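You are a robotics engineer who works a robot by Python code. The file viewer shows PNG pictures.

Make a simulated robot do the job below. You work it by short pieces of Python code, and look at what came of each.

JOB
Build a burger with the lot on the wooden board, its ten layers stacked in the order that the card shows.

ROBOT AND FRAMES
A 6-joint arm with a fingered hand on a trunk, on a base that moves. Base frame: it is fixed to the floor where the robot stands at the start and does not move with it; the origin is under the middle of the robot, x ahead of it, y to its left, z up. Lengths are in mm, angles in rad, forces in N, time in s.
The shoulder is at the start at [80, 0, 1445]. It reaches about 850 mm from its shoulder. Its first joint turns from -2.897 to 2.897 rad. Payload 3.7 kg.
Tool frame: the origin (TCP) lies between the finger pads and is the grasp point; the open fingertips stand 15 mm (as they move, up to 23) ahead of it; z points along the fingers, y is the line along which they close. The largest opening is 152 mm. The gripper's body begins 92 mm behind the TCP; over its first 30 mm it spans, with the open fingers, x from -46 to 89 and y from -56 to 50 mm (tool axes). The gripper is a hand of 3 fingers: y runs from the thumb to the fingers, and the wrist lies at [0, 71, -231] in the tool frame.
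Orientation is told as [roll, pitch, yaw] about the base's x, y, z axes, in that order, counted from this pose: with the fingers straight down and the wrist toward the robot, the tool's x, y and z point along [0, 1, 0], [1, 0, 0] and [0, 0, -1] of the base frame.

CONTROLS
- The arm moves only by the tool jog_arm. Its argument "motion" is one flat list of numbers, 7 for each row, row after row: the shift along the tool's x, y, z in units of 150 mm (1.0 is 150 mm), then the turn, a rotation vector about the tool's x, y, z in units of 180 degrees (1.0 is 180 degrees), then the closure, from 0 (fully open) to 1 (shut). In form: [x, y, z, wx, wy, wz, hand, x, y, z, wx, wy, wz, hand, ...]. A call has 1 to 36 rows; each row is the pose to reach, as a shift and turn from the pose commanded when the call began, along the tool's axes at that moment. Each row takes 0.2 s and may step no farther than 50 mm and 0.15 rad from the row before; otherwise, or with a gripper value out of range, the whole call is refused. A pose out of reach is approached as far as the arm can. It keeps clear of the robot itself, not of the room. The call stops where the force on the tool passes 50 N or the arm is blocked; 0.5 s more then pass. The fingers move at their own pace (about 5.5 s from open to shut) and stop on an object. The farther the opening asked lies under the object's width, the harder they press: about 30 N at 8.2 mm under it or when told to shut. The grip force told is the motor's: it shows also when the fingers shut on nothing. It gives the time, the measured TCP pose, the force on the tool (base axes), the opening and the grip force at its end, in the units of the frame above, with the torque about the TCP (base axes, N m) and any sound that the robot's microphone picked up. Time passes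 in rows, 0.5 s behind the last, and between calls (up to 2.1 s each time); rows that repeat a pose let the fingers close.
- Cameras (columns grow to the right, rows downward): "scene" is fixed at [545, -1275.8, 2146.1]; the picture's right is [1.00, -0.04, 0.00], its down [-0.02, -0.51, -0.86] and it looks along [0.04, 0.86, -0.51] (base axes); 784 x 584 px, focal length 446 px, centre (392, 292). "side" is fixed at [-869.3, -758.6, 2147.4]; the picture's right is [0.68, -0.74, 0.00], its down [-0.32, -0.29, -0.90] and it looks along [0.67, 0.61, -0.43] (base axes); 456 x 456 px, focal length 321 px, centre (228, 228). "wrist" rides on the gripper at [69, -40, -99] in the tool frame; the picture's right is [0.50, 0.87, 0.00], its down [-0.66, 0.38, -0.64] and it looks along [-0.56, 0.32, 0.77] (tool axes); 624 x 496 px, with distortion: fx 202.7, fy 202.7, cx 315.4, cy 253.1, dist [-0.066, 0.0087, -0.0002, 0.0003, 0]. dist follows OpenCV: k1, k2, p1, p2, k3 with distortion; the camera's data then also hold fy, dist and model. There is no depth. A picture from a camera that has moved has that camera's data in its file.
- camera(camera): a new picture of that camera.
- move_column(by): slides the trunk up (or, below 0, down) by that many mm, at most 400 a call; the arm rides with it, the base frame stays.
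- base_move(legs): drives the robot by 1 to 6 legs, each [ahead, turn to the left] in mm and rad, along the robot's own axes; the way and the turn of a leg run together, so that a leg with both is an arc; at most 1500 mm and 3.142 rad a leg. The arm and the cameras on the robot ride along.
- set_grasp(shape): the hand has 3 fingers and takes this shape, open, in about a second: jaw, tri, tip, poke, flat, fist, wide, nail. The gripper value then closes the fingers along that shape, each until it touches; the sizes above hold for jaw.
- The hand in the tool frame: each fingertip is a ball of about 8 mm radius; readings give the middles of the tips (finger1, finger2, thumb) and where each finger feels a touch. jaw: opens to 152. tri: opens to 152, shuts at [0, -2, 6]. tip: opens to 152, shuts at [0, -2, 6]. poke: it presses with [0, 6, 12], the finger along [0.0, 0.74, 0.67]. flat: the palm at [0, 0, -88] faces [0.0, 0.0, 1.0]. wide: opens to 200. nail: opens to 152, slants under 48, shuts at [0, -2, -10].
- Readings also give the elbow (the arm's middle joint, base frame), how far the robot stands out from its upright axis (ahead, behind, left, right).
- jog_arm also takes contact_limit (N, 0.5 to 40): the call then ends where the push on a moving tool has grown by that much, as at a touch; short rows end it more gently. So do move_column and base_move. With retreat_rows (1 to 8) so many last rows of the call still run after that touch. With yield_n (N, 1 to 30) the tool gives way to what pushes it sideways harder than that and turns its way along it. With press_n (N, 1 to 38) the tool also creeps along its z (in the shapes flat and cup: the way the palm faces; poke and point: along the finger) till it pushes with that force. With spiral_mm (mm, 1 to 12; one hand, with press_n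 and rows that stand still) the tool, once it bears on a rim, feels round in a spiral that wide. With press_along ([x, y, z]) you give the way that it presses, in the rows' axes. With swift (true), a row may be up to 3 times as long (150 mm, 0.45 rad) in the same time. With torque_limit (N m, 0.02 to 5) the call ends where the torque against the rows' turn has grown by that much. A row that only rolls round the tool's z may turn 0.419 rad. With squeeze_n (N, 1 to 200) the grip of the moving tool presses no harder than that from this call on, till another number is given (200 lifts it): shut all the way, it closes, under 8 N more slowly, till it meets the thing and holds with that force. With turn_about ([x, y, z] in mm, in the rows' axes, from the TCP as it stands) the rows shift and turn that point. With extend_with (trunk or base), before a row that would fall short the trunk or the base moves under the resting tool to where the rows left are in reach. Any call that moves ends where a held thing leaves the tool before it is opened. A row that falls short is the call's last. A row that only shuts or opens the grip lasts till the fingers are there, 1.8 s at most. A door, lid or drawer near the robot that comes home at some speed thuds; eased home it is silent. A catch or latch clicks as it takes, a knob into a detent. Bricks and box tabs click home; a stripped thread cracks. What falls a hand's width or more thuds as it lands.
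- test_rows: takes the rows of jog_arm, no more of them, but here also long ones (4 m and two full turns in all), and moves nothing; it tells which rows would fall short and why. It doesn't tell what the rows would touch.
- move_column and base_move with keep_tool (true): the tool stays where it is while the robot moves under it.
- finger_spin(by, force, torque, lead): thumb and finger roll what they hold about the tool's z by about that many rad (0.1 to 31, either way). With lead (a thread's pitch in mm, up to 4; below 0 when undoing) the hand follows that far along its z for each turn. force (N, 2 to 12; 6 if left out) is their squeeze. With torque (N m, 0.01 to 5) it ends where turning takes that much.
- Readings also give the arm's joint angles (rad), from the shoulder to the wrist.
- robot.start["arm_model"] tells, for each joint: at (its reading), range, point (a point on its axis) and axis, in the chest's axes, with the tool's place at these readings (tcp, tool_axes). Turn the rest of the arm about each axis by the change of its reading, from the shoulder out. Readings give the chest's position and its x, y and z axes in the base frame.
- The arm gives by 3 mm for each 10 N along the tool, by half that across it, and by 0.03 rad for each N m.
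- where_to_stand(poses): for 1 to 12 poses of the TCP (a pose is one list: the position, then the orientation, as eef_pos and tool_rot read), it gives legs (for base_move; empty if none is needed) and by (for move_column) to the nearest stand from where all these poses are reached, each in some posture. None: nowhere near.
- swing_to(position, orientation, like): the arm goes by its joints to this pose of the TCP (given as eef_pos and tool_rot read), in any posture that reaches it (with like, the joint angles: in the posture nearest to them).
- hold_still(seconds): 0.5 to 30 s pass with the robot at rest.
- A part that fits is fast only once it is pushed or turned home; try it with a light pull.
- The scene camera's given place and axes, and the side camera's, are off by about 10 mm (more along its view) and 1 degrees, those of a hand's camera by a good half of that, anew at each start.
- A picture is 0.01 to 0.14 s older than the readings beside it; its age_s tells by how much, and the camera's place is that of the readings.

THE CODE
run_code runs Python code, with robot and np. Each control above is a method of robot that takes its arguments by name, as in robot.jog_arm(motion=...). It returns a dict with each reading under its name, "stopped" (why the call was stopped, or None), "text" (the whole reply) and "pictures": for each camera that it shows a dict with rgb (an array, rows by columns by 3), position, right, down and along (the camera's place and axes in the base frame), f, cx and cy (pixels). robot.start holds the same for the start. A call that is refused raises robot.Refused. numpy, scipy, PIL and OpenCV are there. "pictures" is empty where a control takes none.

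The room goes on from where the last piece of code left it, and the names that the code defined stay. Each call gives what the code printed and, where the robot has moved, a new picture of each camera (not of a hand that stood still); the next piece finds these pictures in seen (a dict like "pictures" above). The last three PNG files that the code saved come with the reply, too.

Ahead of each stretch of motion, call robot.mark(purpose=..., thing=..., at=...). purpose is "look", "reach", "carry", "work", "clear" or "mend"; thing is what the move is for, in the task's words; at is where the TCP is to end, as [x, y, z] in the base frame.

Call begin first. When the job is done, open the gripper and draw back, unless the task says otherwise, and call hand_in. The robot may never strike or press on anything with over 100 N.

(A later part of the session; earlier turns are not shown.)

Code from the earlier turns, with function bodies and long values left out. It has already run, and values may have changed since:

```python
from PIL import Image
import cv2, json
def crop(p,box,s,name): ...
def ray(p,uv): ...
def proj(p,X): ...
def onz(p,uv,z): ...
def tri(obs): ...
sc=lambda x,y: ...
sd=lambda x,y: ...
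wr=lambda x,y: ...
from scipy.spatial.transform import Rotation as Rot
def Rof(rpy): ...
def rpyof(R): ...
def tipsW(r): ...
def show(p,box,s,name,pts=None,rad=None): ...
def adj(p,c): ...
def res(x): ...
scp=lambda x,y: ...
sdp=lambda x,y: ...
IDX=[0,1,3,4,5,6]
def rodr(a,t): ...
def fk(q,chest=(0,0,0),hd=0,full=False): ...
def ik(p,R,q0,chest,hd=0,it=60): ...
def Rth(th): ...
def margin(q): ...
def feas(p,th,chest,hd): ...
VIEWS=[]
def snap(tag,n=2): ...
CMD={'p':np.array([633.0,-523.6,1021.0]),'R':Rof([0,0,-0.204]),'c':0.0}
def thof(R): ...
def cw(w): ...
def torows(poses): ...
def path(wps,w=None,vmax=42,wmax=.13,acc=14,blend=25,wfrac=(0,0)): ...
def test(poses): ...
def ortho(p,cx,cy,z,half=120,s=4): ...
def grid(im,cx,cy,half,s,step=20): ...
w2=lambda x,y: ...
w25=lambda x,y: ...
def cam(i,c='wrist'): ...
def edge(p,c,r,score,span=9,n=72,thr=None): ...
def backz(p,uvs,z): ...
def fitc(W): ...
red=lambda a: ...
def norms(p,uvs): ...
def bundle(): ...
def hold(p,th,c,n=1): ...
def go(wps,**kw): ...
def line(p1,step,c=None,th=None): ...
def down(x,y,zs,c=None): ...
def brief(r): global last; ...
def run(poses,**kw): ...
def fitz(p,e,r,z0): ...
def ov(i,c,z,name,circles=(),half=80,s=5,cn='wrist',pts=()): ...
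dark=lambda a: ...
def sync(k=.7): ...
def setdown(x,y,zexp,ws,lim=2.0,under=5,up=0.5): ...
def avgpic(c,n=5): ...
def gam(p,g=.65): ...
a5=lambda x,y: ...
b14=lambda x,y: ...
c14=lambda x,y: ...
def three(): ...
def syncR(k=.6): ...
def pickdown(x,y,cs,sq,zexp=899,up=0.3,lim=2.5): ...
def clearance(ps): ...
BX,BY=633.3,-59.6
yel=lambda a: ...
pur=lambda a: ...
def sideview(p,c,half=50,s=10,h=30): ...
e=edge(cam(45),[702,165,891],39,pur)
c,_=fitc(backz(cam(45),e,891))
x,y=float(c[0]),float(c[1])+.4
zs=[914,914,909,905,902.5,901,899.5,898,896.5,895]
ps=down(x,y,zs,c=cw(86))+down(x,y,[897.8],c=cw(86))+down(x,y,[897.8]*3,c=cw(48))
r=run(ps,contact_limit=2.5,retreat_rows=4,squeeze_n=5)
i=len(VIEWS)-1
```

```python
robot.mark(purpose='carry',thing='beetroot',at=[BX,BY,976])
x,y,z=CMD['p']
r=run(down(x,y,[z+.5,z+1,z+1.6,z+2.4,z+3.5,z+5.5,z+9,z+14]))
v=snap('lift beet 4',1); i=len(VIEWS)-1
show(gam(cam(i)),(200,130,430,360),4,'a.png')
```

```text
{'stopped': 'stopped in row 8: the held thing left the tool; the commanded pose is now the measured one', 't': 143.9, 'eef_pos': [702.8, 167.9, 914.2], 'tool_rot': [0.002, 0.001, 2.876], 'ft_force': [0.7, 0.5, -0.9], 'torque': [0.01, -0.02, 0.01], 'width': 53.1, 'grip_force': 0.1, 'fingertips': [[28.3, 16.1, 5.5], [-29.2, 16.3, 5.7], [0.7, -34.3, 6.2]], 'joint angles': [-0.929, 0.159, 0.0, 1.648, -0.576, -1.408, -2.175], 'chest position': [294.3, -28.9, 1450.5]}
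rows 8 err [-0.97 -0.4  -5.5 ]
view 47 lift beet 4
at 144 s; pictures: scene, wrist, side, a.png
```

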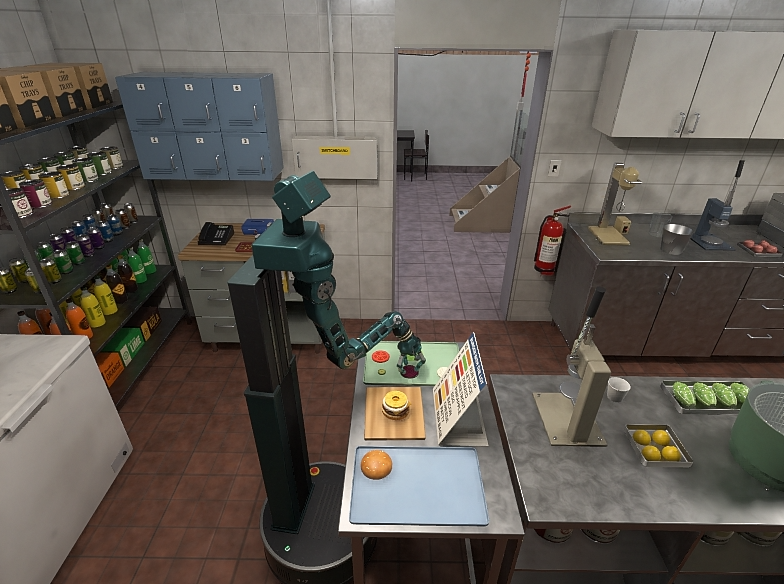

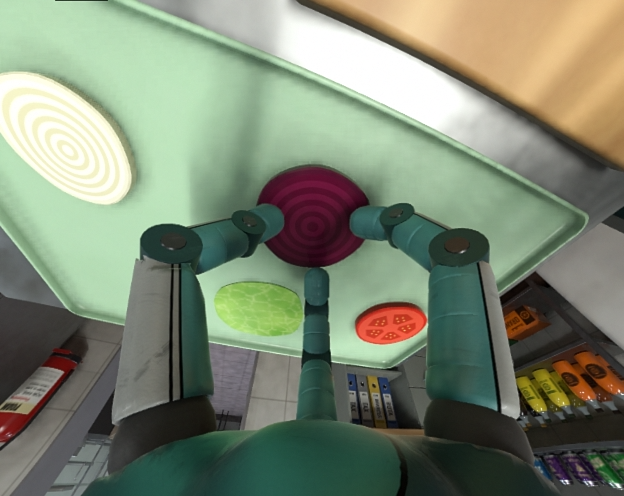

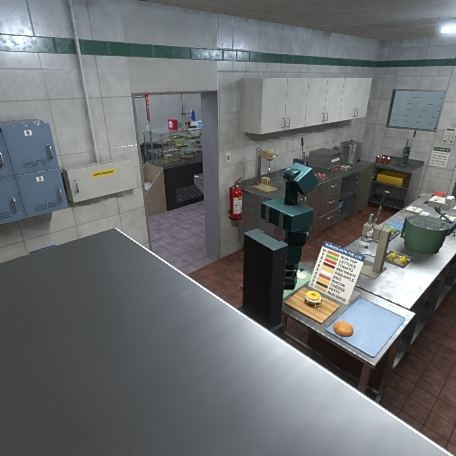

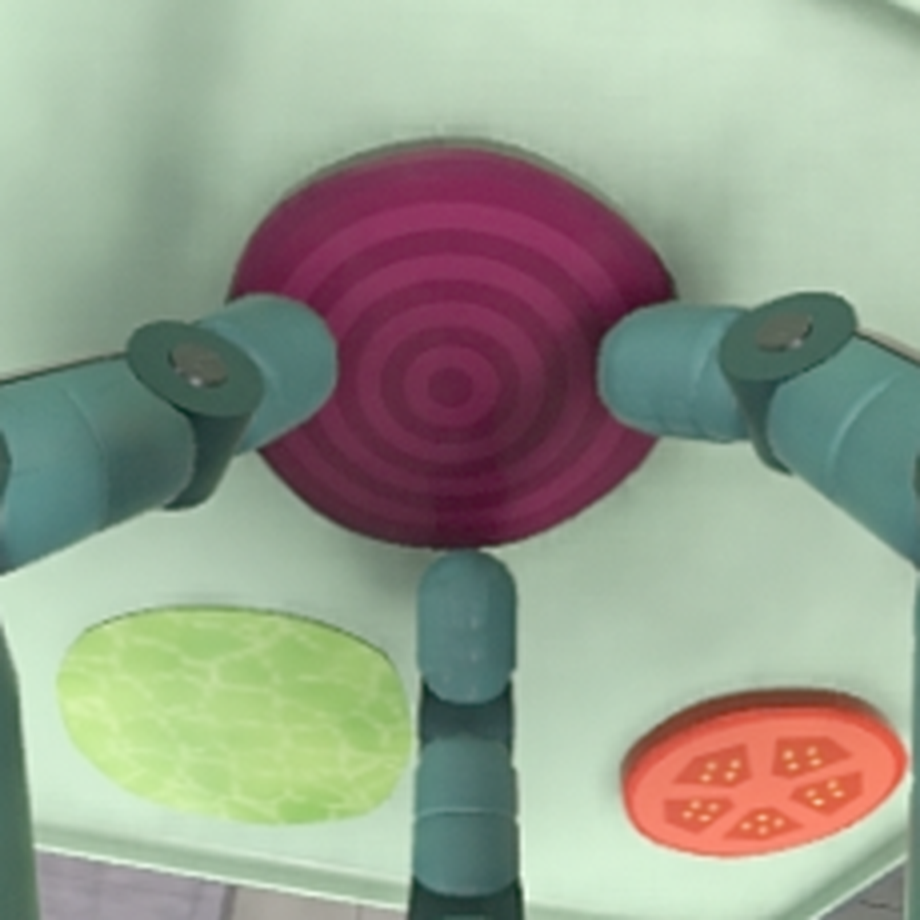

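```python
e=edge(cam(47),[704,167,891],39,pur); c,_=fitc(backz(cam(47),e,891)); print(c,_)
x,y=float(c[0]),float(c[1])+.3
robot.mark(purpose='mend',thing='beetroot',at=[x,y,922])
r=run(down(x,y,[919,923]))
r=brief(robot.set_grasp(shape='wide')); CMD['c']=0
r=run(down(x,y,[923]*2,c=.55),squeeze_n=8)
print(r['text'])
```

```text
[705.9  169.45  40.5 ] 0.399138652411942
{'stopped': None, 't': 144.7, 'eef_pos': [706.5, 170.2, 923.2], 'tool_rot': [0.002, 0.001, 2.876], 'ft_force': [0.1, 0.2, 0.3], 'torque': [0.01, 0.03, -0.01], 'width': 46.7, 'grip_force': 0.1, 'fingertips': [[27.0, 15.4, 6.1], [-28.3, 16.0, 5.4], [-0.2, -32.0, 6.9]], 'joint angles': [-0.925, 0.175, 0.0, 1.663, -0.572, -1.433, -2.194], 'chest position': [294.1, -29.0, 1450.5]}
rows 2 err [0.6  0.45 0.2 ]
{'stopped': None, 't': 145.6, 'eef_pos': [706.5, 170.2, 923.1], 'tool_rot': [0.004, -0.002, 2.877], 'ft_force': [-0.8, 0.3, 0.7], 'torque': [0.01, 0.02, 0.0], 'width': 160.4, 'grip_force': 0.1, 'fingertips': [[89.0, 50.6, -4.0], [-89.2, 51.0, -4.1], [-0.5, -100.6, -3.9]], 'joint angles': [-0.925, 0.175, 0.0, 1.663, -0.572, -1.433, -2.194], 'chest position': [294.2, -29.0, 1450.5]}
{'stopped': None, 't': 148.7, 'eef_pos': [706.5, 170.2, 923.1], 'tool_rot': [0.004, -0.002, 2.877], 'ft_force': [-0.3, -0.1, -1.3], 'mean force': [0.05, -0.06, -0.15], 'torque': [0.01, 0.01, 0.0], 'width': 89.7, 'grip_force': 0.1, 'fingertips': [[46.2, 26.1, 6.2], [-44.8, 26.3, 6.0], [0.6, -52.6, 6.1]], 'joint angles': [-0.925, 0.175, 0.0, 1.663, -0.572, -1.433, -2.194], 'chest position': [294.2, -28.9, 1450.5]}
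rows 2 err [0.6  0.45 0.1 ]
t: 148.7
eef_pos: [706.5, 170.2, 923.1]
tool_rot: [0.004, -0.002, 2.877]
ft_force: [-0.3, -0.1, -1.3]
mean force: [0.05, -0.06, -0.15]
torque: [0.01, 0.01, 0.0]
width: 89.7
grip_force: 0.1
shape: wide
fingertips: [[46.2, 26.1, 6.2], [-44.8, 26.3, 6.0], [0.6, -52.6, 6.1]]
joint angles: [-0.925, 0.175, 0.0, 1.663, -0.572, -1.433, -2.194]
elbow: [442.3, 17.5, 1121.2]
joints allow a turn about the tool's z of: [1.047, -0.698]
trunk travel left (down, up): [-810.0, 30.0]
robot x, y, heading: [290.9, -30.2, -0.206]
stands out: [449.0, 268.0, 357.0, 304.0]
chest position: [294.2, -28.9, 1450.5]
chest axes: [[0.9797, -0.2005, 0.0], [0.2005, 0.9797, -0.0001], [0.0, 0.0001, 1.0]]
at 149 s; pictures: scene, wrist, side
```

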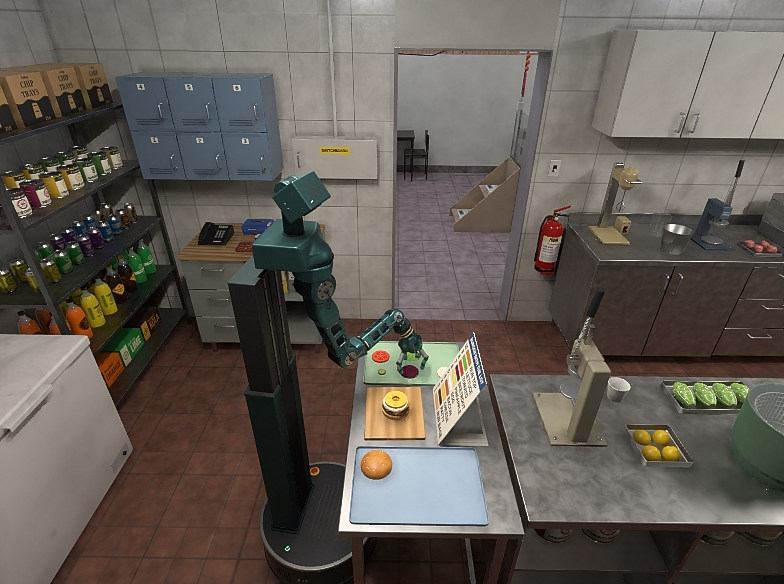

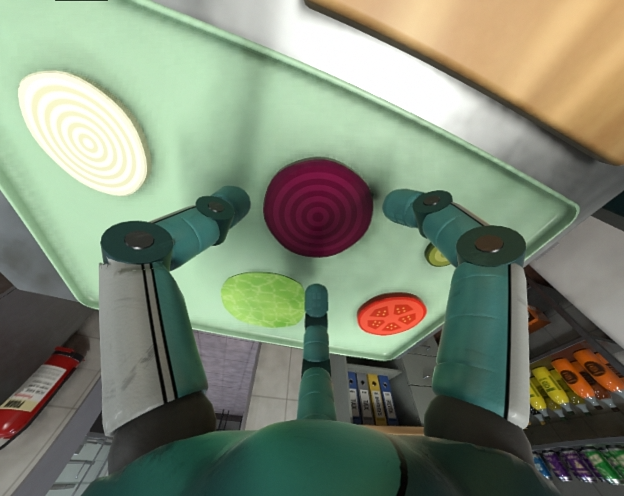

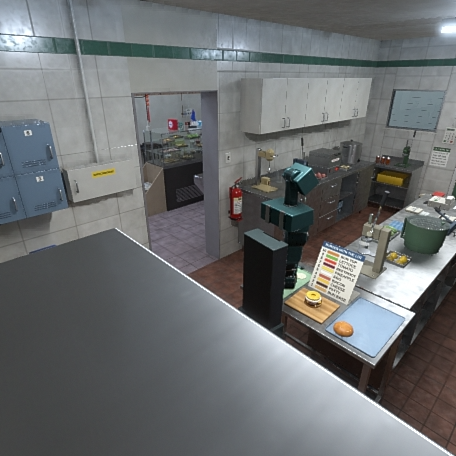

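```python
r=brief(robot.set_grasp(shape='flat')); CMD['c']=0
r=brief(robot.hold_still(seconds=.5)); print(r['text'])
v=snap('flat',2); i=len(VIEWS)-1
show(gam(cam(i)),(180,130,450,380),4,'a.png',tipsW(r),8)
show(gam(cam(i,'scene')),(375,320,450,395),10,'b.png')
```

```text
{'stopped': None, 't': 149.6, 'eef_pos': [706.4, 170.2, 923.1], 'tool_rot': [0.004, 0.0, 2.877], 'ft_force': [-0.5, 0.3, -0.1], 'torque': [0.02, 0.01, 0.03], 'width': 0.1, 'grip_force': 0.0, 'fingertips': [[18.4, 10.4, 16.1], [-17.9, 10.0, 15.9], [0.4, 31.9, -9.1]], 'joint angles': [-0.925, 0.175, 0.0, 1.663, -0.572, -1.433, -2.194], 'chest position': [294.1, -28.9, 1450.5]}
{'stopped': None, 't': 150.1, 'eef_pos': [706.5, 170.2, 923.1], 'tool_rot': [0.004, -0.002, 2.877], 'ft_force': [-0.3, -0.3, 0.1], 'mean force': [0.24, -0.18, 0.01], 'torque': [0.02, 0.03, -0.03], 'width': 148.1, 'grip_force': 0.0, 'fingertips': [[15.5, 9.2, 15.0], [-14.8, 9.4, 14.5], [0.7, 34.3, -10.7]], 'joint angles': [-0.925, 0.175, 0.0, 1.663, -0.572, -1.433, -2.194], 'chest position': [294.2, -28.9, 1450.5]}
t: 150.1
eef_pos: [706.5, 170.2, 923.1]
tool_rot: [0.004, -0.002, 2.877]
ft_force: [-0.3, -0.3, 0.1]
mean force: [0.24, -0.18, 0.01]
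torque: [0.02, 0.03, -0.03]
width: 148.1
grip_force: 0.0
shape: flat
fingertips: [[15.5, 9.2, 15.0], [-14.8, 9.4, 14.5], [0.7, 34.3, -10.7]]
joint angles: [-0.925, 0.175, 0.0, 1.663, -0.572, -1.433, -2.194]
elbow: [442.3, 17.5, 1121.2]
trunk travel left (down, up): [-810.0, 30.0]
robot x, y, heading: [290.9, -30.2, -0.206]
stands out: [420.0, 268.0, 336.0, 304.0]
chest position: [294.2, -28.9, 1450.5]
chest axes: [[0.9797, -0.2005, 0.0], [0.2005, 0.9797, -0.0001], [0.0, 0.0001, 1.0]]
view 48 flat
at 150 s; pictures: scene, wrist, side, a.png, b.png
```

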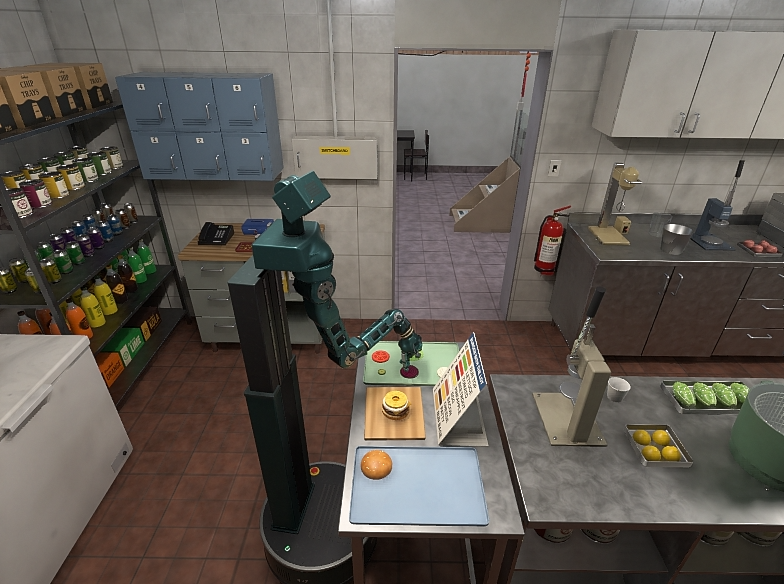

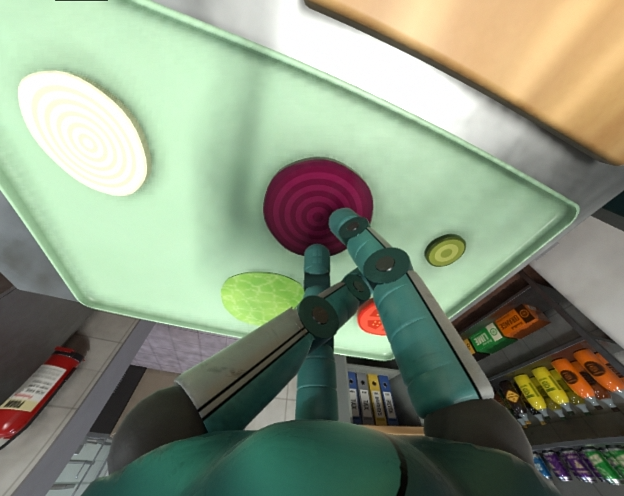

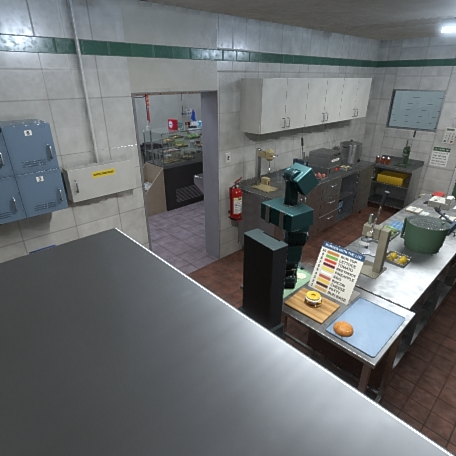

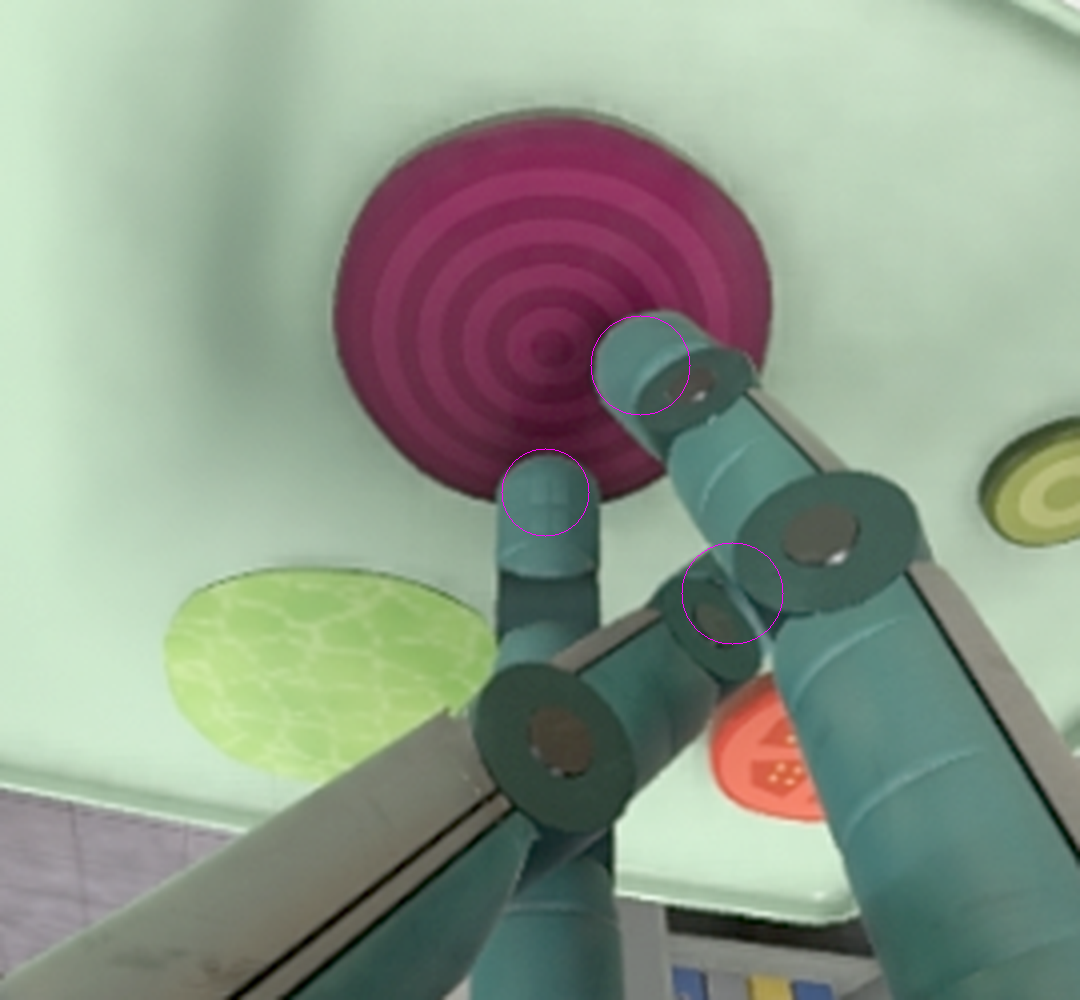

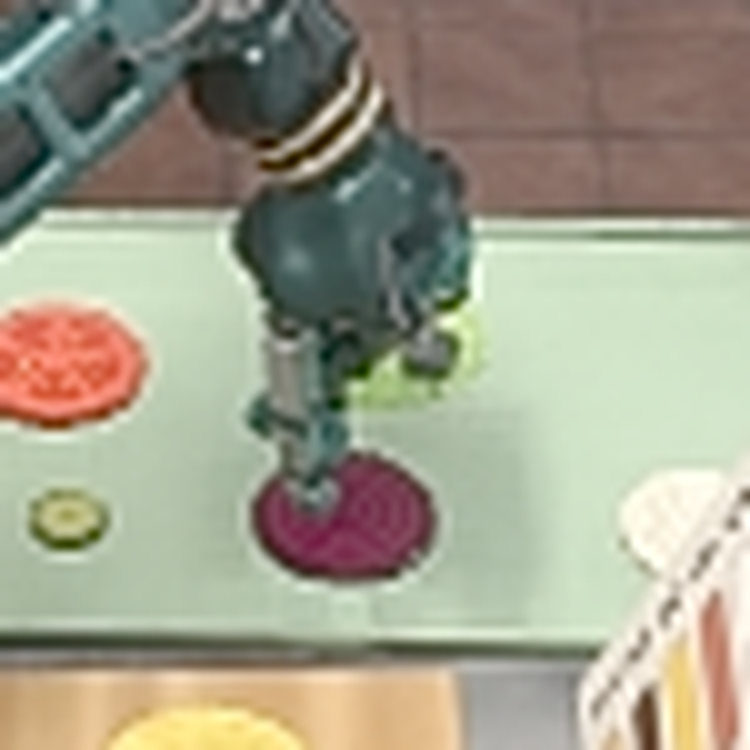

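```python
def tilt(udeg,deg):
    """rotation that lowers the hand's side lying in direction udeg by deg"""
    u=np.array([np.cos(np.radians(udeg)),np.sin(np.radians(udeg)),0]); return Rot.from_rotvec(np.cross([0,0,1],u)*np.radians(deg)).as_matrix()
def seg(p1,R1,c=None,n=None,start=None,vmax=30,wmax=.12):
    p0,R0_,c0=start or (CMD['p'],CMD['R'],CMD['c']); rv=Rot.from_matrix(R1@R0_.T).as_rotvec(); p1=np.array(p1,float)
    n=n or int(max(1,np.ceil(np.linalg.norm(p1-p0)/vmax),np.ceil(np.linalg.norm(rv)/wmax)))
    return [(p0+(p1-p0)*k/n,Rot.from_rotvec(rv*k/n).as_matrix()@R0_,c0 if c is None else c) for k in range(1,n+1)]
def rad(r): return np.round(np.linalg.norm(np.array(r['fingertips'])[:,:2],axis=1),1)
e=edge(cam(48),[706,169,891],39,pur); C,_=fitc(backz(cam(48),e,891)); print(C,_)
f1=lambda r,z=6:np.array([r*.866,r*.5,z])
R1=tilt(180,3)@Rth(-60); Pc=np.array([C[0]-50,C[1],897.]); p1=Pc-R1@f1(76)
print(p1,[p1+R1@np.array(t) for t in ([-66,38,6],[0,-76,6])])
robot.mark(purpose='mend',thing='beetroot',at=[float(a) for a in p1])
r=brief(robot.set_grasp(shape='nail')); CMD['c']=0
a=seg(p1+[0,0,14],R1,cw(136)); ps=a+seg(p1,R1,start=a[-1],n=2)
t=test(ps)
if 'every row' in t['text']:
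    r=run(ps,squeeze_n=8); print(rad(r),tipsW(r))
```

```text
[705.64 166.59  39.52] 0.3716953772396323
[731.22 166.59 906.97] [array([769.64, 232.5 , 902.97]), array([769.48, 100.77, 902.97])]
{'stopped': None, 't': 151.0, 'eef_pos': [706.5, 170.2, 923.1], 'tool_rot': [0.004, -0.002, 2.877], 'ft_force': [-1.8, 0.4, -0.7], 'torque': [-0.02, -0.03, -0.01], 'width': 151.6, 'grip_force': 0.0, 'fingertips': [[71.0, 41.3, 6.9], [-71.1, 41.1, 7.1], [-0.1, -80.3, 10.2]], 'joint angles': [-0.925, 0.175, 0.0, 1.663, -0.572, -1.433, -2.194], 'chest position': [294.2, -29.0, 1450.5]}
test: every row is in reach
fingertips at the last pose, as now bent (base frame): [[650.0, 168.0, 896.0], [773.0, 238.0, 903.0], [772.0, 98.0, 901.0]]
{'stopped': None, 't': 153.3, 'eef_pos': [732.2, 167.6, 907.8], 'tool_rot': [-0.045, 0.029, 2.086], 'ft_force': [0.1, -0.1, -0.4], 'torque': [-0.01, 0.02, 0.0], 'width': 134.8, 'grip_force': 0.0, 'fingertips': [[65.9, 37.6, 5.7], [-65.2, 37.3, 7.5], [0.4, -76.6, 5.9]], 'joint angles': [-0.922, 0.36, 0.0, 1.319, -0.731, -1.754, -1.463], 'chest position': [294.2, -28.9, 1450.5]}
rows 9 err [0.98 1.01 0.83]
[75.9 75.1 76.6] [[656.74 167.78 898.05]
 [770.87 232.19 902.16]
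 [769.89 100.76 904.11]]
at 153 s; pictures: scene, wrist, side
```

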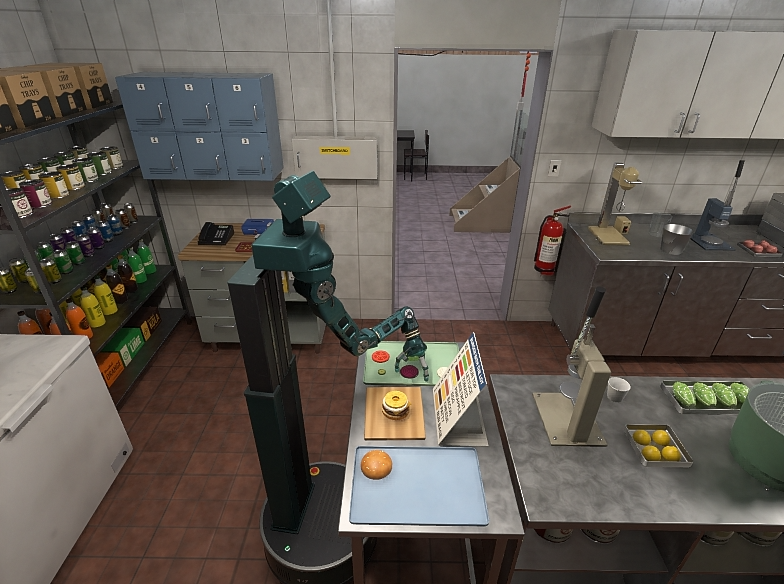

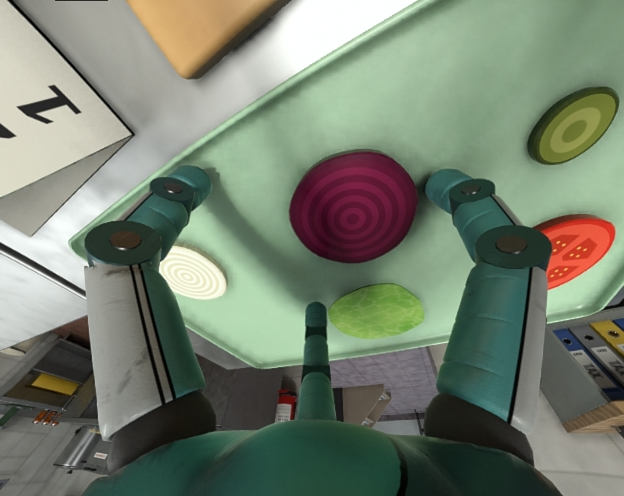

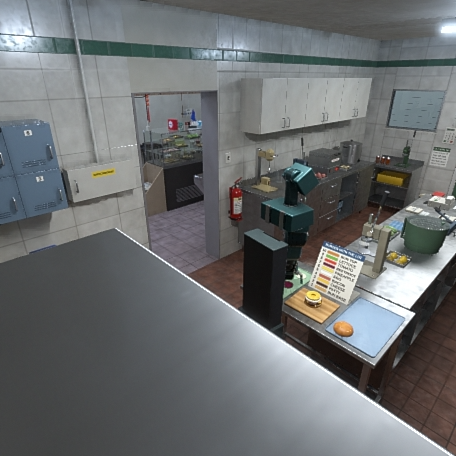

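```python
p=CMD['p']+[0,0,-4.5]
r=run([(p,CMD['R'],CMD['c'])]*3+[(p,CMD['R'],cw(104))],press_n=3,squeeze_n=8); print(rad(r),tipsW(r))
v=snap('offset close',1); i=len(VIEWS)-1
e=edge(cam(i),[710,167,891],39,pur,span=14); print(fitc(backz(cam(i),e,891)))
```

```text
{'stopped': None, 't': 155.8, 'eef_pos': [733.1, 167.1, 902.8], 'tool_rot': [-0.042, 0.027, 2.09], 'ft_force': [0.6, 1.0, 3.9], 'mean force': [-0.2, 0.07, 2.7], 'torque': [-0.01, 0.22, 0.02], 'width': 103.5, 'grip_force': 0.0, 'fingertips': [[54.2, 30.4, 6.1], [-51.6, 30.4, 5.9], [0.6, -60.0, 7.3]], 'touch': [[55.9, 33.1, 15.8], None, None], 'joint angles': [-0.922, 0.363, 0.0, 1.295, -0.728, -1.738, -1.452], 'chest position': [294.1, -29.1, 1450.5]}
rows 4 err [1.88 0.51 0.33]
[62.1 59.9 60. ] [[671.34 166.55 893.61]
 [763.05 219.1  898.25]
 [762.7  114.71 897.1 ]]
view 49 offset close
(array([728.23, 167.81,  40.01]), np.float64(0.5549918598379975))
at 156 s; pictures: scene, wrist, side
```

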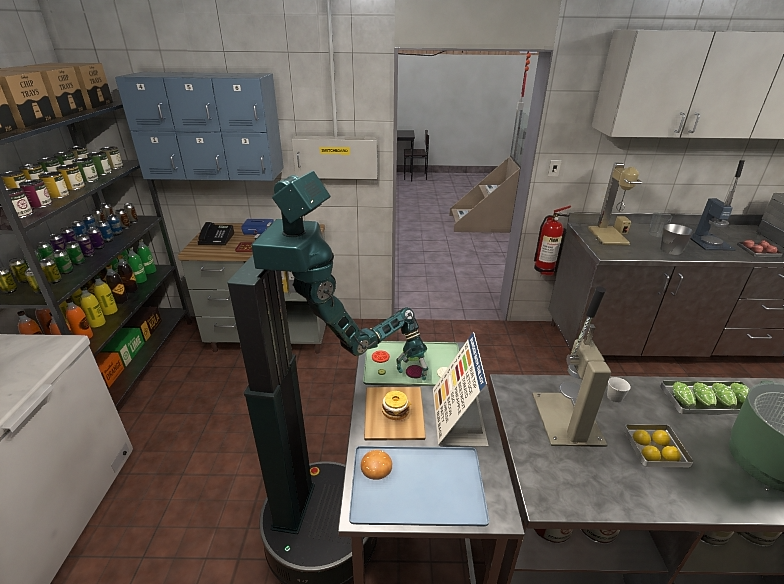

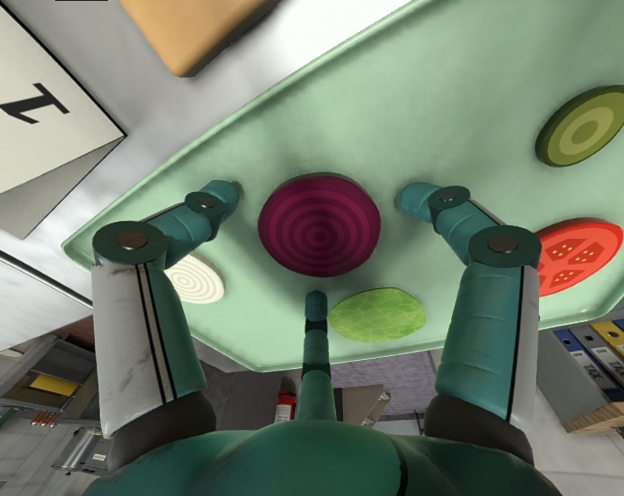

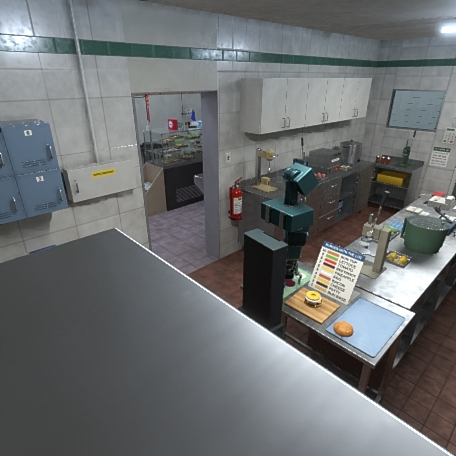

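```python
Image.fromarray(np.vstack([ov(j,(700,100),z,None,half=100,s=5)[330:680] for j,z in ((44,892.5),(49,892.5),(14,884.3))])).save('a.png')
U=86.6; u=np.array([np.cos(np.radians(U)),np.sin(np.radians(U)),0])
f2=lambda r,z=6:np.array([-r*.866,r*.5,z])
def poseP(Pc,r,beta,U=U,fing=f2,dth=-120):
    R=tilt(U,beta)@Rth(U+dth); return np.array(Pc,float)-R@fing(r),R
rim=np.array([695,93.5,884.3])
q=np.array(last['joint angles'])[IDX]
for a,h,rr,b in [(87,10,48,0),(87,9,84,7),(86,20,81,2),(86,24,60,-2),(84,32,50,-16),(84,32,46.5,-16),(84,80,46.5,-10)]:
    p,R=poseP(rim+u*a+[0,0,h],rr,b); q,e=ik(p,R,q,last['chest position'],-.202)
    print(a,h,rr,b,p,[np.round(p+R@t) for t in (f1(rr),np.array([0,-rr,6]),np.array([69,-40,-99]))],margin(q).min().round(2),round(e,4),clearance([(p,R,0)]))
```

```text
87 10 48 0 [697.31 132.43 900.3 ] [array([654., 111., 894.]), array([737., 106., 894.]), array([693.,  53., 999.])] 0.48 0.0001 (45.5, 0, 10)
87 9 84 7 [695.26  97.85 909.49] [array([620.,  60., 909.]), array([765.,  51., 909.]), array([ 691.,   31., 1017.])] 0.43 0.0 (41.8, 0, 10)
86 20 81 2 [695.31  98.75 913.12] [array([623.,  62., 909.]), array([763.,  54., 909.]), array([ 691.,   23., 1015.])] 0.46 0.0 (42.1, 0, 10)
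86 24 60 -2 [696.53 119.28 912.2 ] [array([643.,  93., 905.]), array([747.,  86., 905.]), array([ 692.,   36., 1008.])] 0.48 0.0 (43.8, 0, 10)
84 32 50 -16 [697.03 127.72 908.29] [array([652., 108., 896.]), array([739., 103., 896.]), array([691.,  24., 981.])] 0.64 0.0 (42.8, 0, 11)
84 32 46.5 -16 [697.23 131.08 909.25] [array([656., 113., 897.]), array([736., 108., 897.]), array([691.,  27., 982.])] 0.63 0.0001 (43.8, 0, 11)
84 80 46.5 -10 [697.2  130.6  962.13] [array([656., 111., 952.]), array([736., 106., 952.]), array([ 692.,   35., 1046.])] 0.39 0.0 (66.7, 0, 10)
at 156 s; pictures: a.png
```

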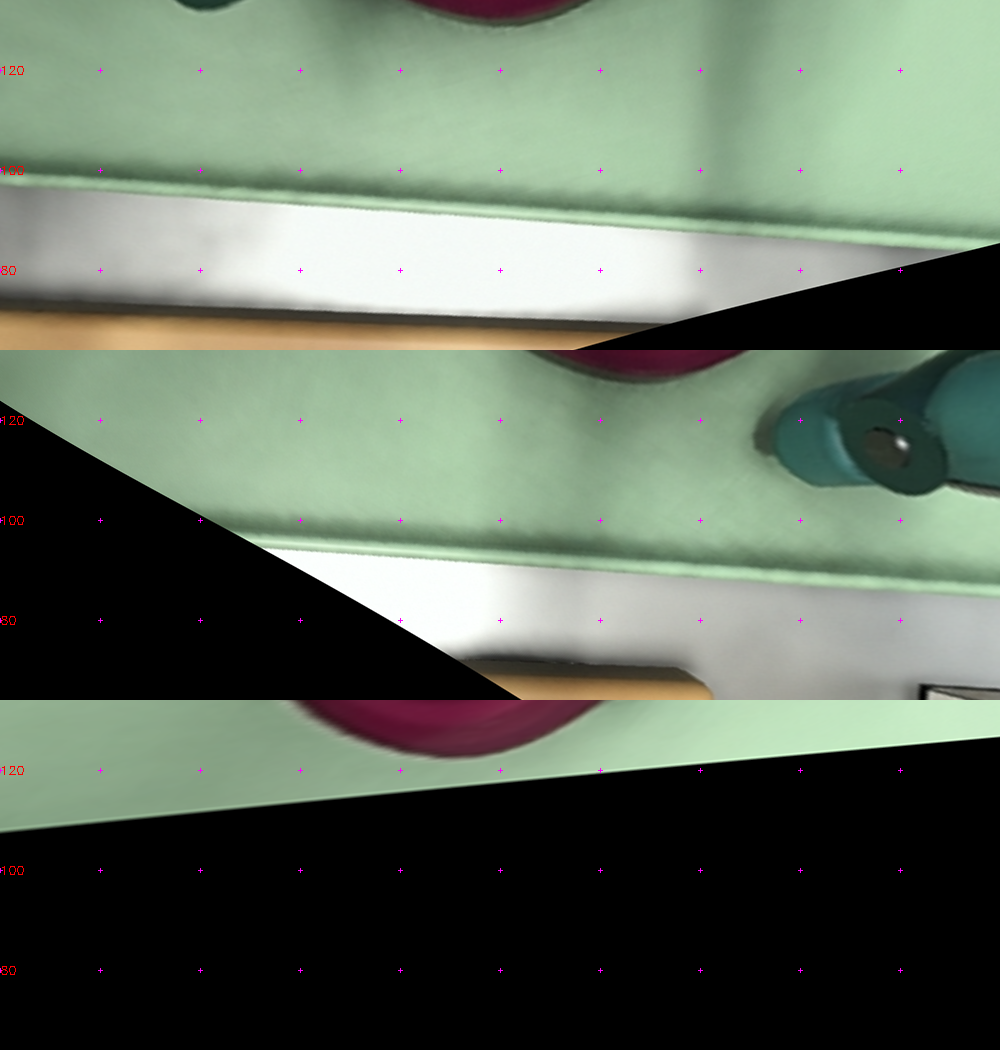

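```python
robot.mark(purpose='mend',thing='beetroot',at=[697,135,900])
Rl=Rth(U-120)
a=seg([729,167.8,901],Rth(-55),cw(82),n=4)
b=seg([698.5,146,900.6],Rl,start=a[-1],n=6)
c_=seg([697.3,131,900.6],Rl,start=b[-1],n=10)
r=run(a+b+c_,squeeze_n=8,contact_limit=3); print(rad(r),tipsW(r))
v=snap('beet at rim',1); i=len(VIEWS)-1
e=edge(cam(i),[697,137,891],39,pur,span=10); c,_=fitc(backz(cam(i),e,891)); print(c,_)
ov(i,(700,130),891,'a.png',[c],pts=tipsW(r),half=85,s=5);
```

```text
{'stopped': "stopped in row 16: the force on the tool changed by as much as was asked; the commanded pose now lies on the row's line, as far along as the tool got", 't': 159.8, 'eef_pos': [695.8, 140.5, 899.9], 'tool_rot': [0.0, -0.002, 2.554], 'ft_force': [-0.3, -1.5, 4.4], 'torque': [0.04, 0.02, 0.02], 'width': 81.9, 'grip_force': 0.0, 'fingertips': [[43.4, 24.5, 6.0], [-42.0, 23.9, 5.4], [0.0, -49.6, 5.8]], 'touch': [[44.0, 25.2, 16.4], [-40.8, 22.5, 14.2], [-0.1, -43.5, 9.6]], 'joint angles': [-0.902, 0.147, 0.0, 1.606, -0.665, -1.536, -1.902], 'chest position': [294.0, -29.6, 1450.7]}
rows 20 err [-1.5  9.5 -0.7]
[49.8 48.3 49.6] [[651.34 117.97 893.95]
 [699.18 188.71 894.55]
 [737.07 113.01 894.  ]]
view 50 beet at rim
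[701.   142.98  40.13] 0.5047762205555735
at 160 s; pictures: scene, wrist, side, a.png
```

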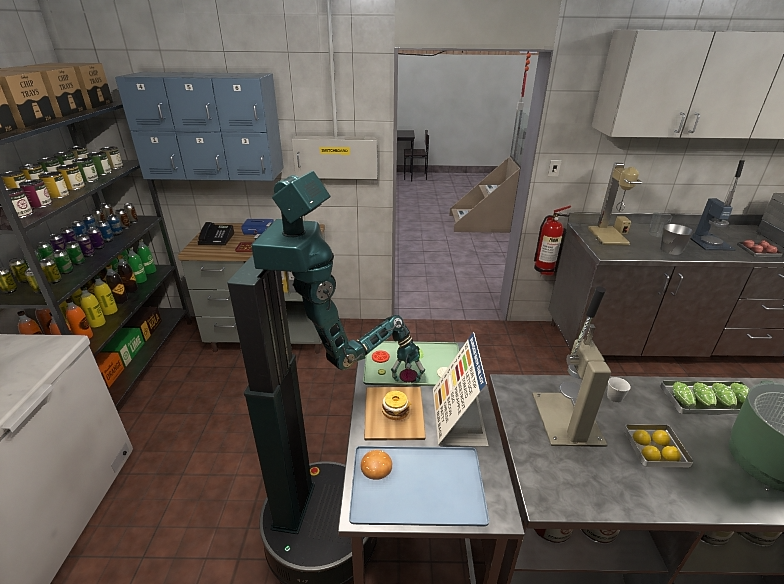

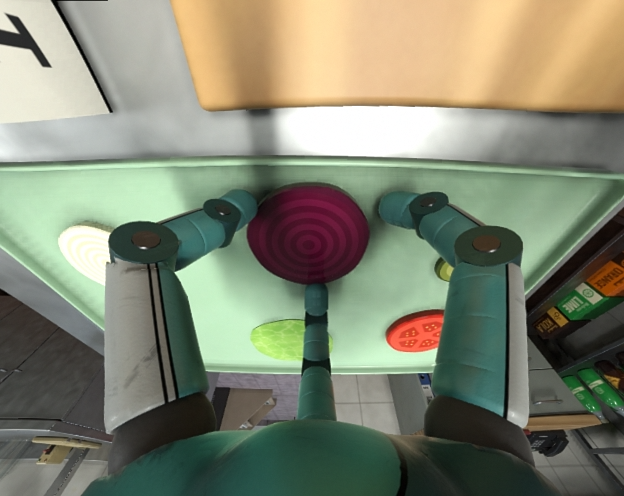

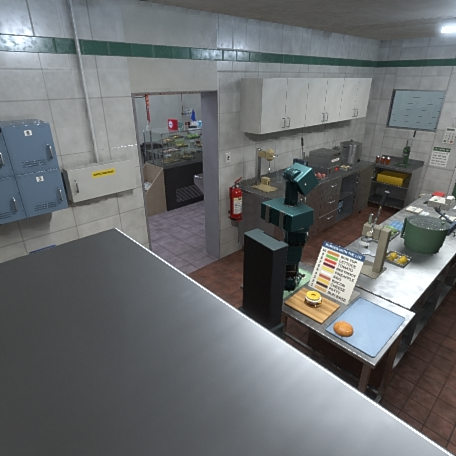

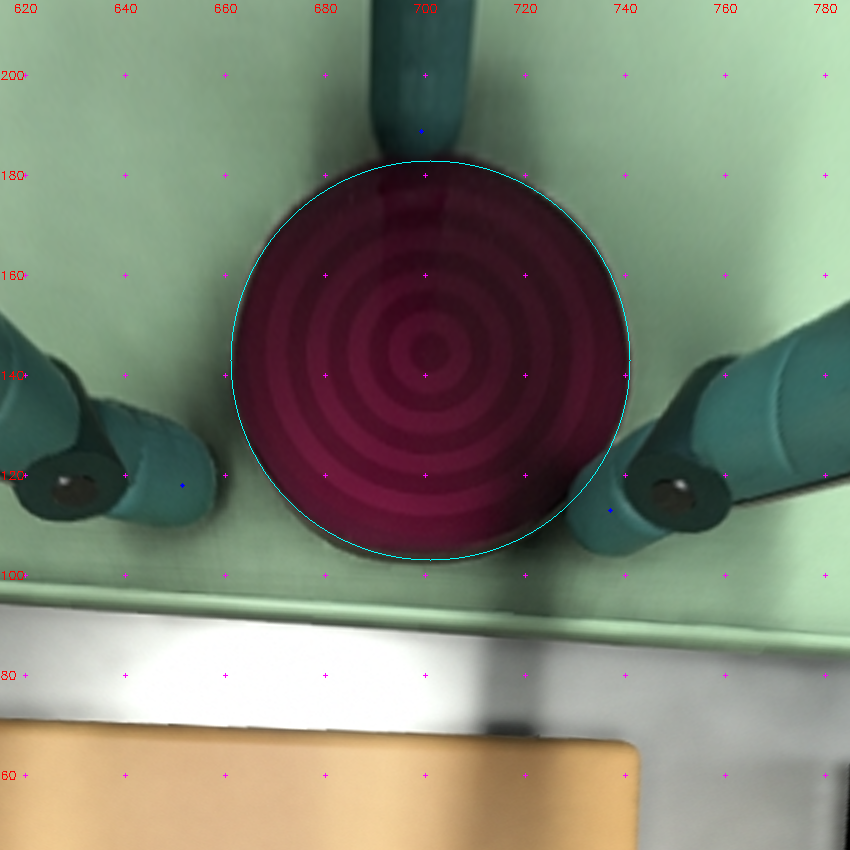

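```python
Cb=np.array([701,143.6,884.3])
p1,R1=poseP(Cb+u*52+[0,0,16],84,7)
robot.mark(purpose='mend',thing='beetroot',at=[float(a) for a in p1-[0,0,8]])
a=seg(CMD['p']+[0,0,10],CMD['R']); r=run(a+seg(p1+[0,0,2],R1,start=a[-1],n=3))
r=brief(robot.set_grasp(shape='jaw')); CMD['c']=0
ps=[(p1-[0,0,d],R1,0) for d in (1,4,6,7.5,9,10.5,12,13.5)]; ps+=[(ps[-1][0]+[0,0,.6],R1,0)]
r=run(ps,contact_limit=2.2,retreat_rows=1); print(rad(r),tipsW(r))
v=snap('straight finger',1); i=len(VIEWS)-1
```

```text
{'stopped': None, 't': 161.0, 'eef_pos': [700.7, 112.7, 916.9], 'tool_rot': [0.102, 0.059, 2.555], 'ft_force': [-1.0, 0.0, -0.2], 'torque': [-0.01, 0.0, 0.01], 'width': 81.3, 'grip_force': 0.0, 'fingertips': [[43.4, 24.5, 6.0], [-42.0, 23.9, 5.4], [0.2, -48.8, 5.9]], 'joint angles': [-0.895, 0.164, 0.0, 1.627, -0.75, -1.609, -2.0], 'chest position': [293.8, -30.7, 1449.6]}
rows 4 err [ 1.52 -0.31 -1.59]
{'stopped': None, 't': 161.9, 'eef_pos': [700.6, 112.6, 916.7], 'tool_rot': [0.102, 0.059, 2.557], 'ft_force': [0.0, 0.5, -0.5], 'torque': [0.0, 0.04, -0.01], 'width': 144.1, 'grip_force': 0.1, 'fingertips': [[71.4, 41.8, 7.0], [-71.5, 41.7, 7.1], [-0.4, -82.9, 7.1]], 'joint angles': [-0.895, 0.164, 0.0, 1.628, -0.749, -1.609, -2.0], 'chest position': [293.9, -30.5, 1449.6]}
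{'stopped': None, 't': 164.4, 'eef_pos': [700.4, 113.3, 908.6], 'tool_rot': [0.104, 0.059, 2.556], 'ft_force': [0.4, -0.7, 1.1], 'torque': [0.04, -0.01, 0.02], 'width': 151.2, 'grip_force': 0.0, 'fingertips': [[73.6, 42.0, 6.0], [-72.9, 41.8, 5.9], [0.1, -84.6, 6.0]], 'touch': [None, [-72.7, 40.8, 12.9], None], 'joint angles': [-0.895, 0.159, 0.0, 1.6, -0.75, -1.588, -1.979], 'a touch in row 7; it went on from row 9': '', 'chest position': [293.8, -30.5, 1449.6]}
rows 9 err [1.22 0.29 5.01]
[84.7 84.  84.6] [[624.57  75.   907.79]
 [706.02 195.84 892.72]
 [770.68  65.83 907.64]]
view 51 straight finger
at 164 s; pictures: scene, wrist, side
```

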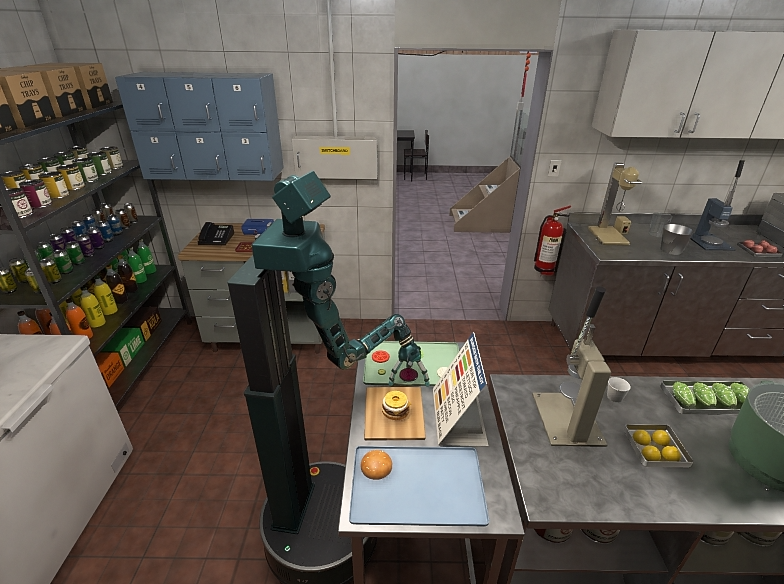

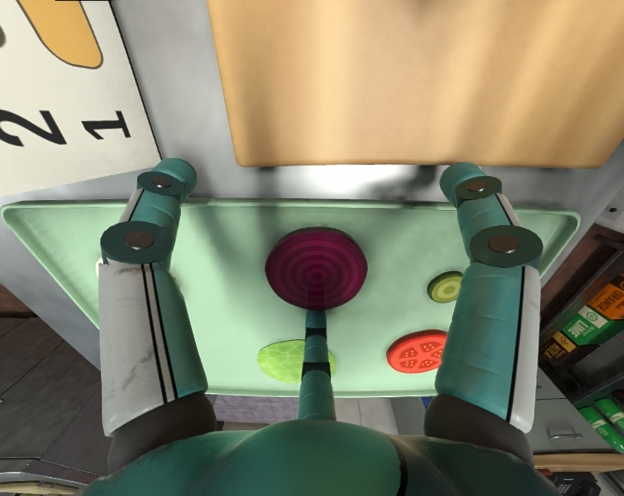

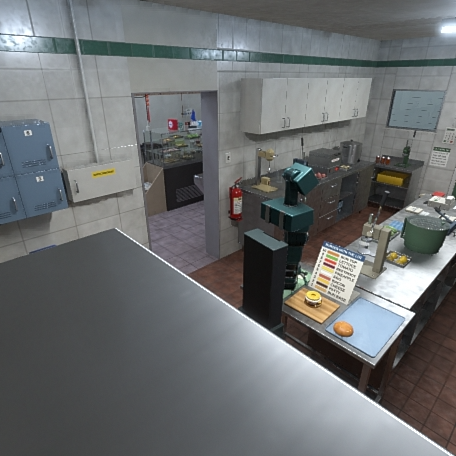

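```python
p0=CMD['p'].copy()
robot.mark(purpose='mend',thing='beetroot',at=[float(a) for a in p0-u*14])
ps=[(p0-u*d+[0,0,.3],R1,0) for d in (3,6,9,11,12.5,14,15.5,17,18.5,20,21.5)]
r=run(ps,contact_limit=2.5,squeeze_n=3); print(rad(r),tipsW(r))
v=snap('pushed to rim',1); i=len(VIEWS)-1
e=edge(cam(i),[700,135,891],39,pur,span=10); c,_=fitc(backz(cam(i),e,891)); print(c,_)
ov(i,(700,130),891,'a.png',[c],pts=tipsW(r),half=85,s=5);
```

```text
{'stopped': None, 't': 167.2, 'eef_pos': [696.9, 93.6, 907.3], 'tool_rot': [0.104, 0.059, 2.556], 'ft_force': [0.1, 1.5, 1.3], 'torque': [0.05, 0.01, -0.03], 'width': 151.2, 'grip_force': 0.1, 'fingertips': [[73.6, 42.0, 6.0], [-75.7, 42.7, 5.5], [0.1, -84.6, 6.0]], 'touch': [None, [-70.5, 39.3, 7.8], None], 'joint angles': [-0.855, 0.119, 0.0, 1.653, -0.744, -1.567, -2.016], 'chest position': [293.8, -30.5, 1449.6]}
rows 11 err [-2.22  1.76 -1.6 ]
[84.7 86.9 84.6] [[621.07  55.3  906.49]
 [703.33 179.   891.48]
 [767.18  46.13 906.34]]
view 52 pushed to rim
[699.52 132.33  39.63] 0.32881510204719433
at 167 s; pictures: scene, wrist, side, a.png
```

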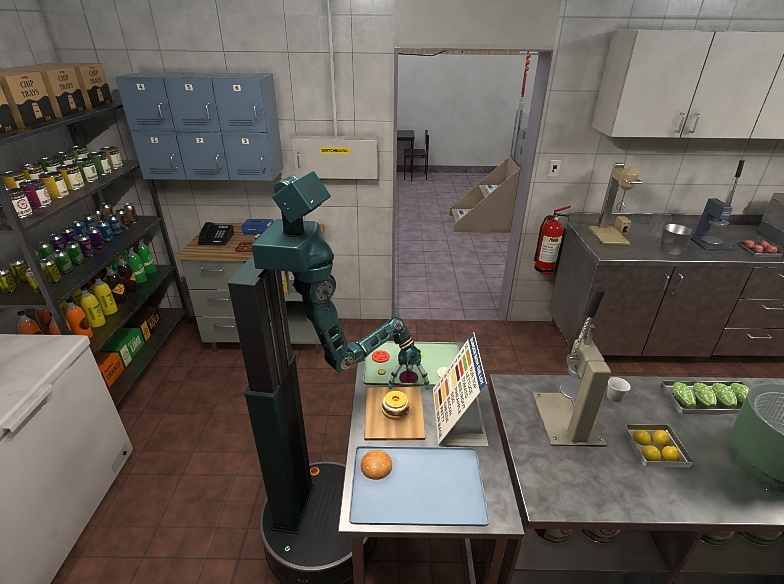

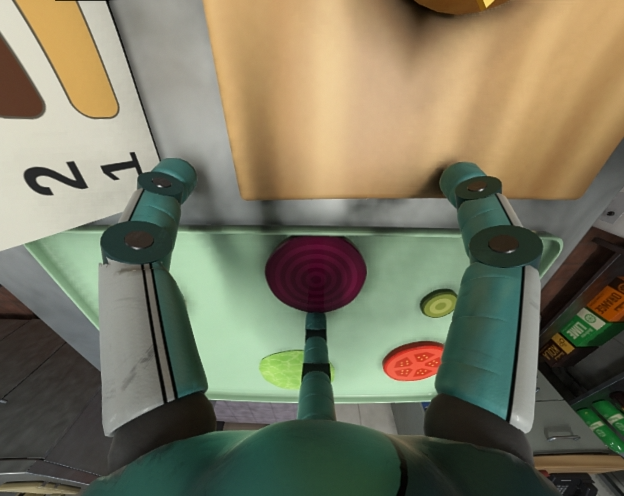

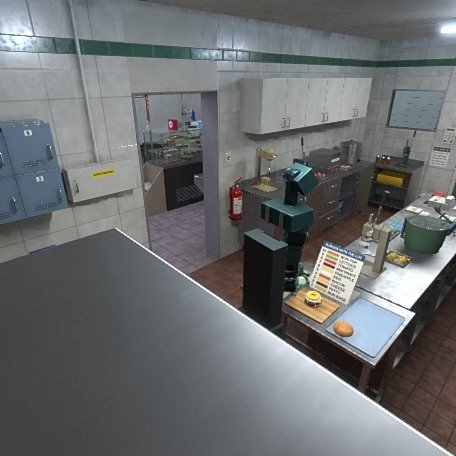

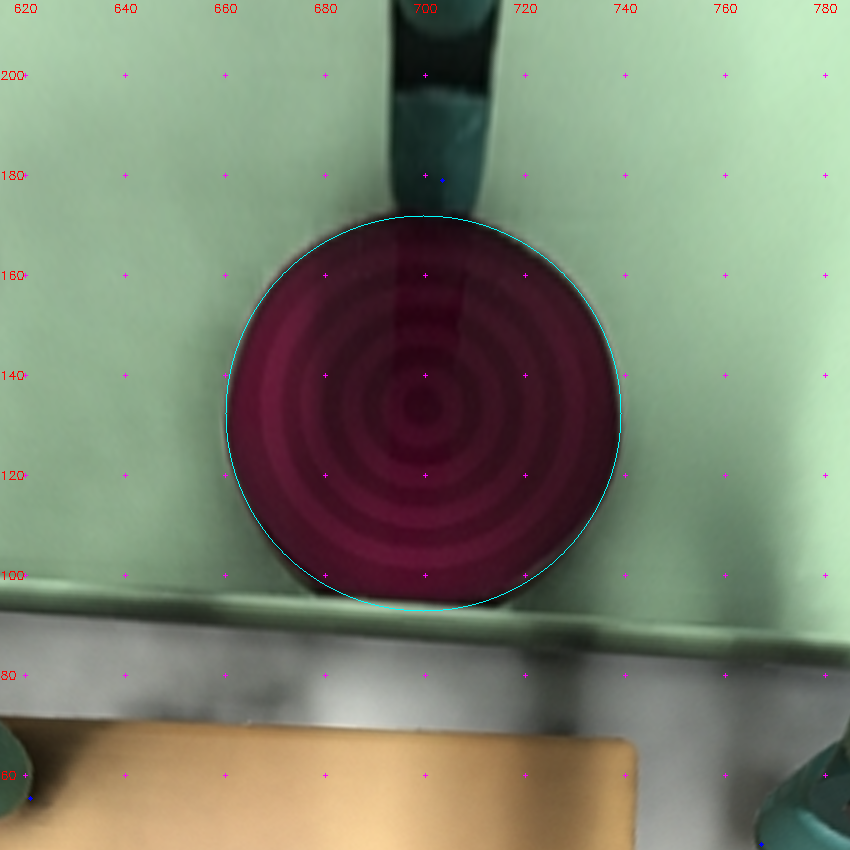

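```python
P0=CMD['p']+R1@f2(84)   # where the finger would stand unloaded
print(P0)
ps=[]
for k,(h,b) in enumerate([(1,7),(2.5,7),(5,6.5),(8,6),(11,5),(14,4),(17,3)]):
    p,R=poseP(P0-u*(.7+h*h/172)+[0,0,h],84,b); ps.append((p,R,0))
r=run(ps); print(rad(r),tipsW(r))
v=snap('edge up',1); i=len(VIEWS)-1
show(gam(cam(i)),(220,170,410,360),5,'a.png',tipsW(r),8)
```

```text
[704.02 174.33 892.71]
{'stopped': None, 't': 169.1, 'eef_pos': [700.2, 88.7, 919.2], 'tool_rot': [0.05, 0.029, 2.557], 'ft_force': [-0.7, 2.1, 0.6], 'torque': [0.04, -0.03, -0.02], 'width': 151.2, 'grip_force': 0.1, 'fingertips': [[73.6, 42.0, 6.0], [-72.8, 42.6, 5.9], [0.1, -84.6, 6.0]], 'touch': [None, [-67.8, 38.3, 8.1], None], 'joint angles': [-0.808, 0.089, 0.0, 1.745, -0.682, -1.56, -2.059], 'chest position': [293.8, -30.3, 1449.6]}
rows 7 err [ 1.27  0.16 -0.9 ]
[84.7 84.3 84.6] [[624.51  50.28 915.67]
 [704.88 172.44 908.44]
 [770.65  41.6  915.67]]
view 53 edge up
at 169 s; pictures: scene, wrist, side, a.png
```

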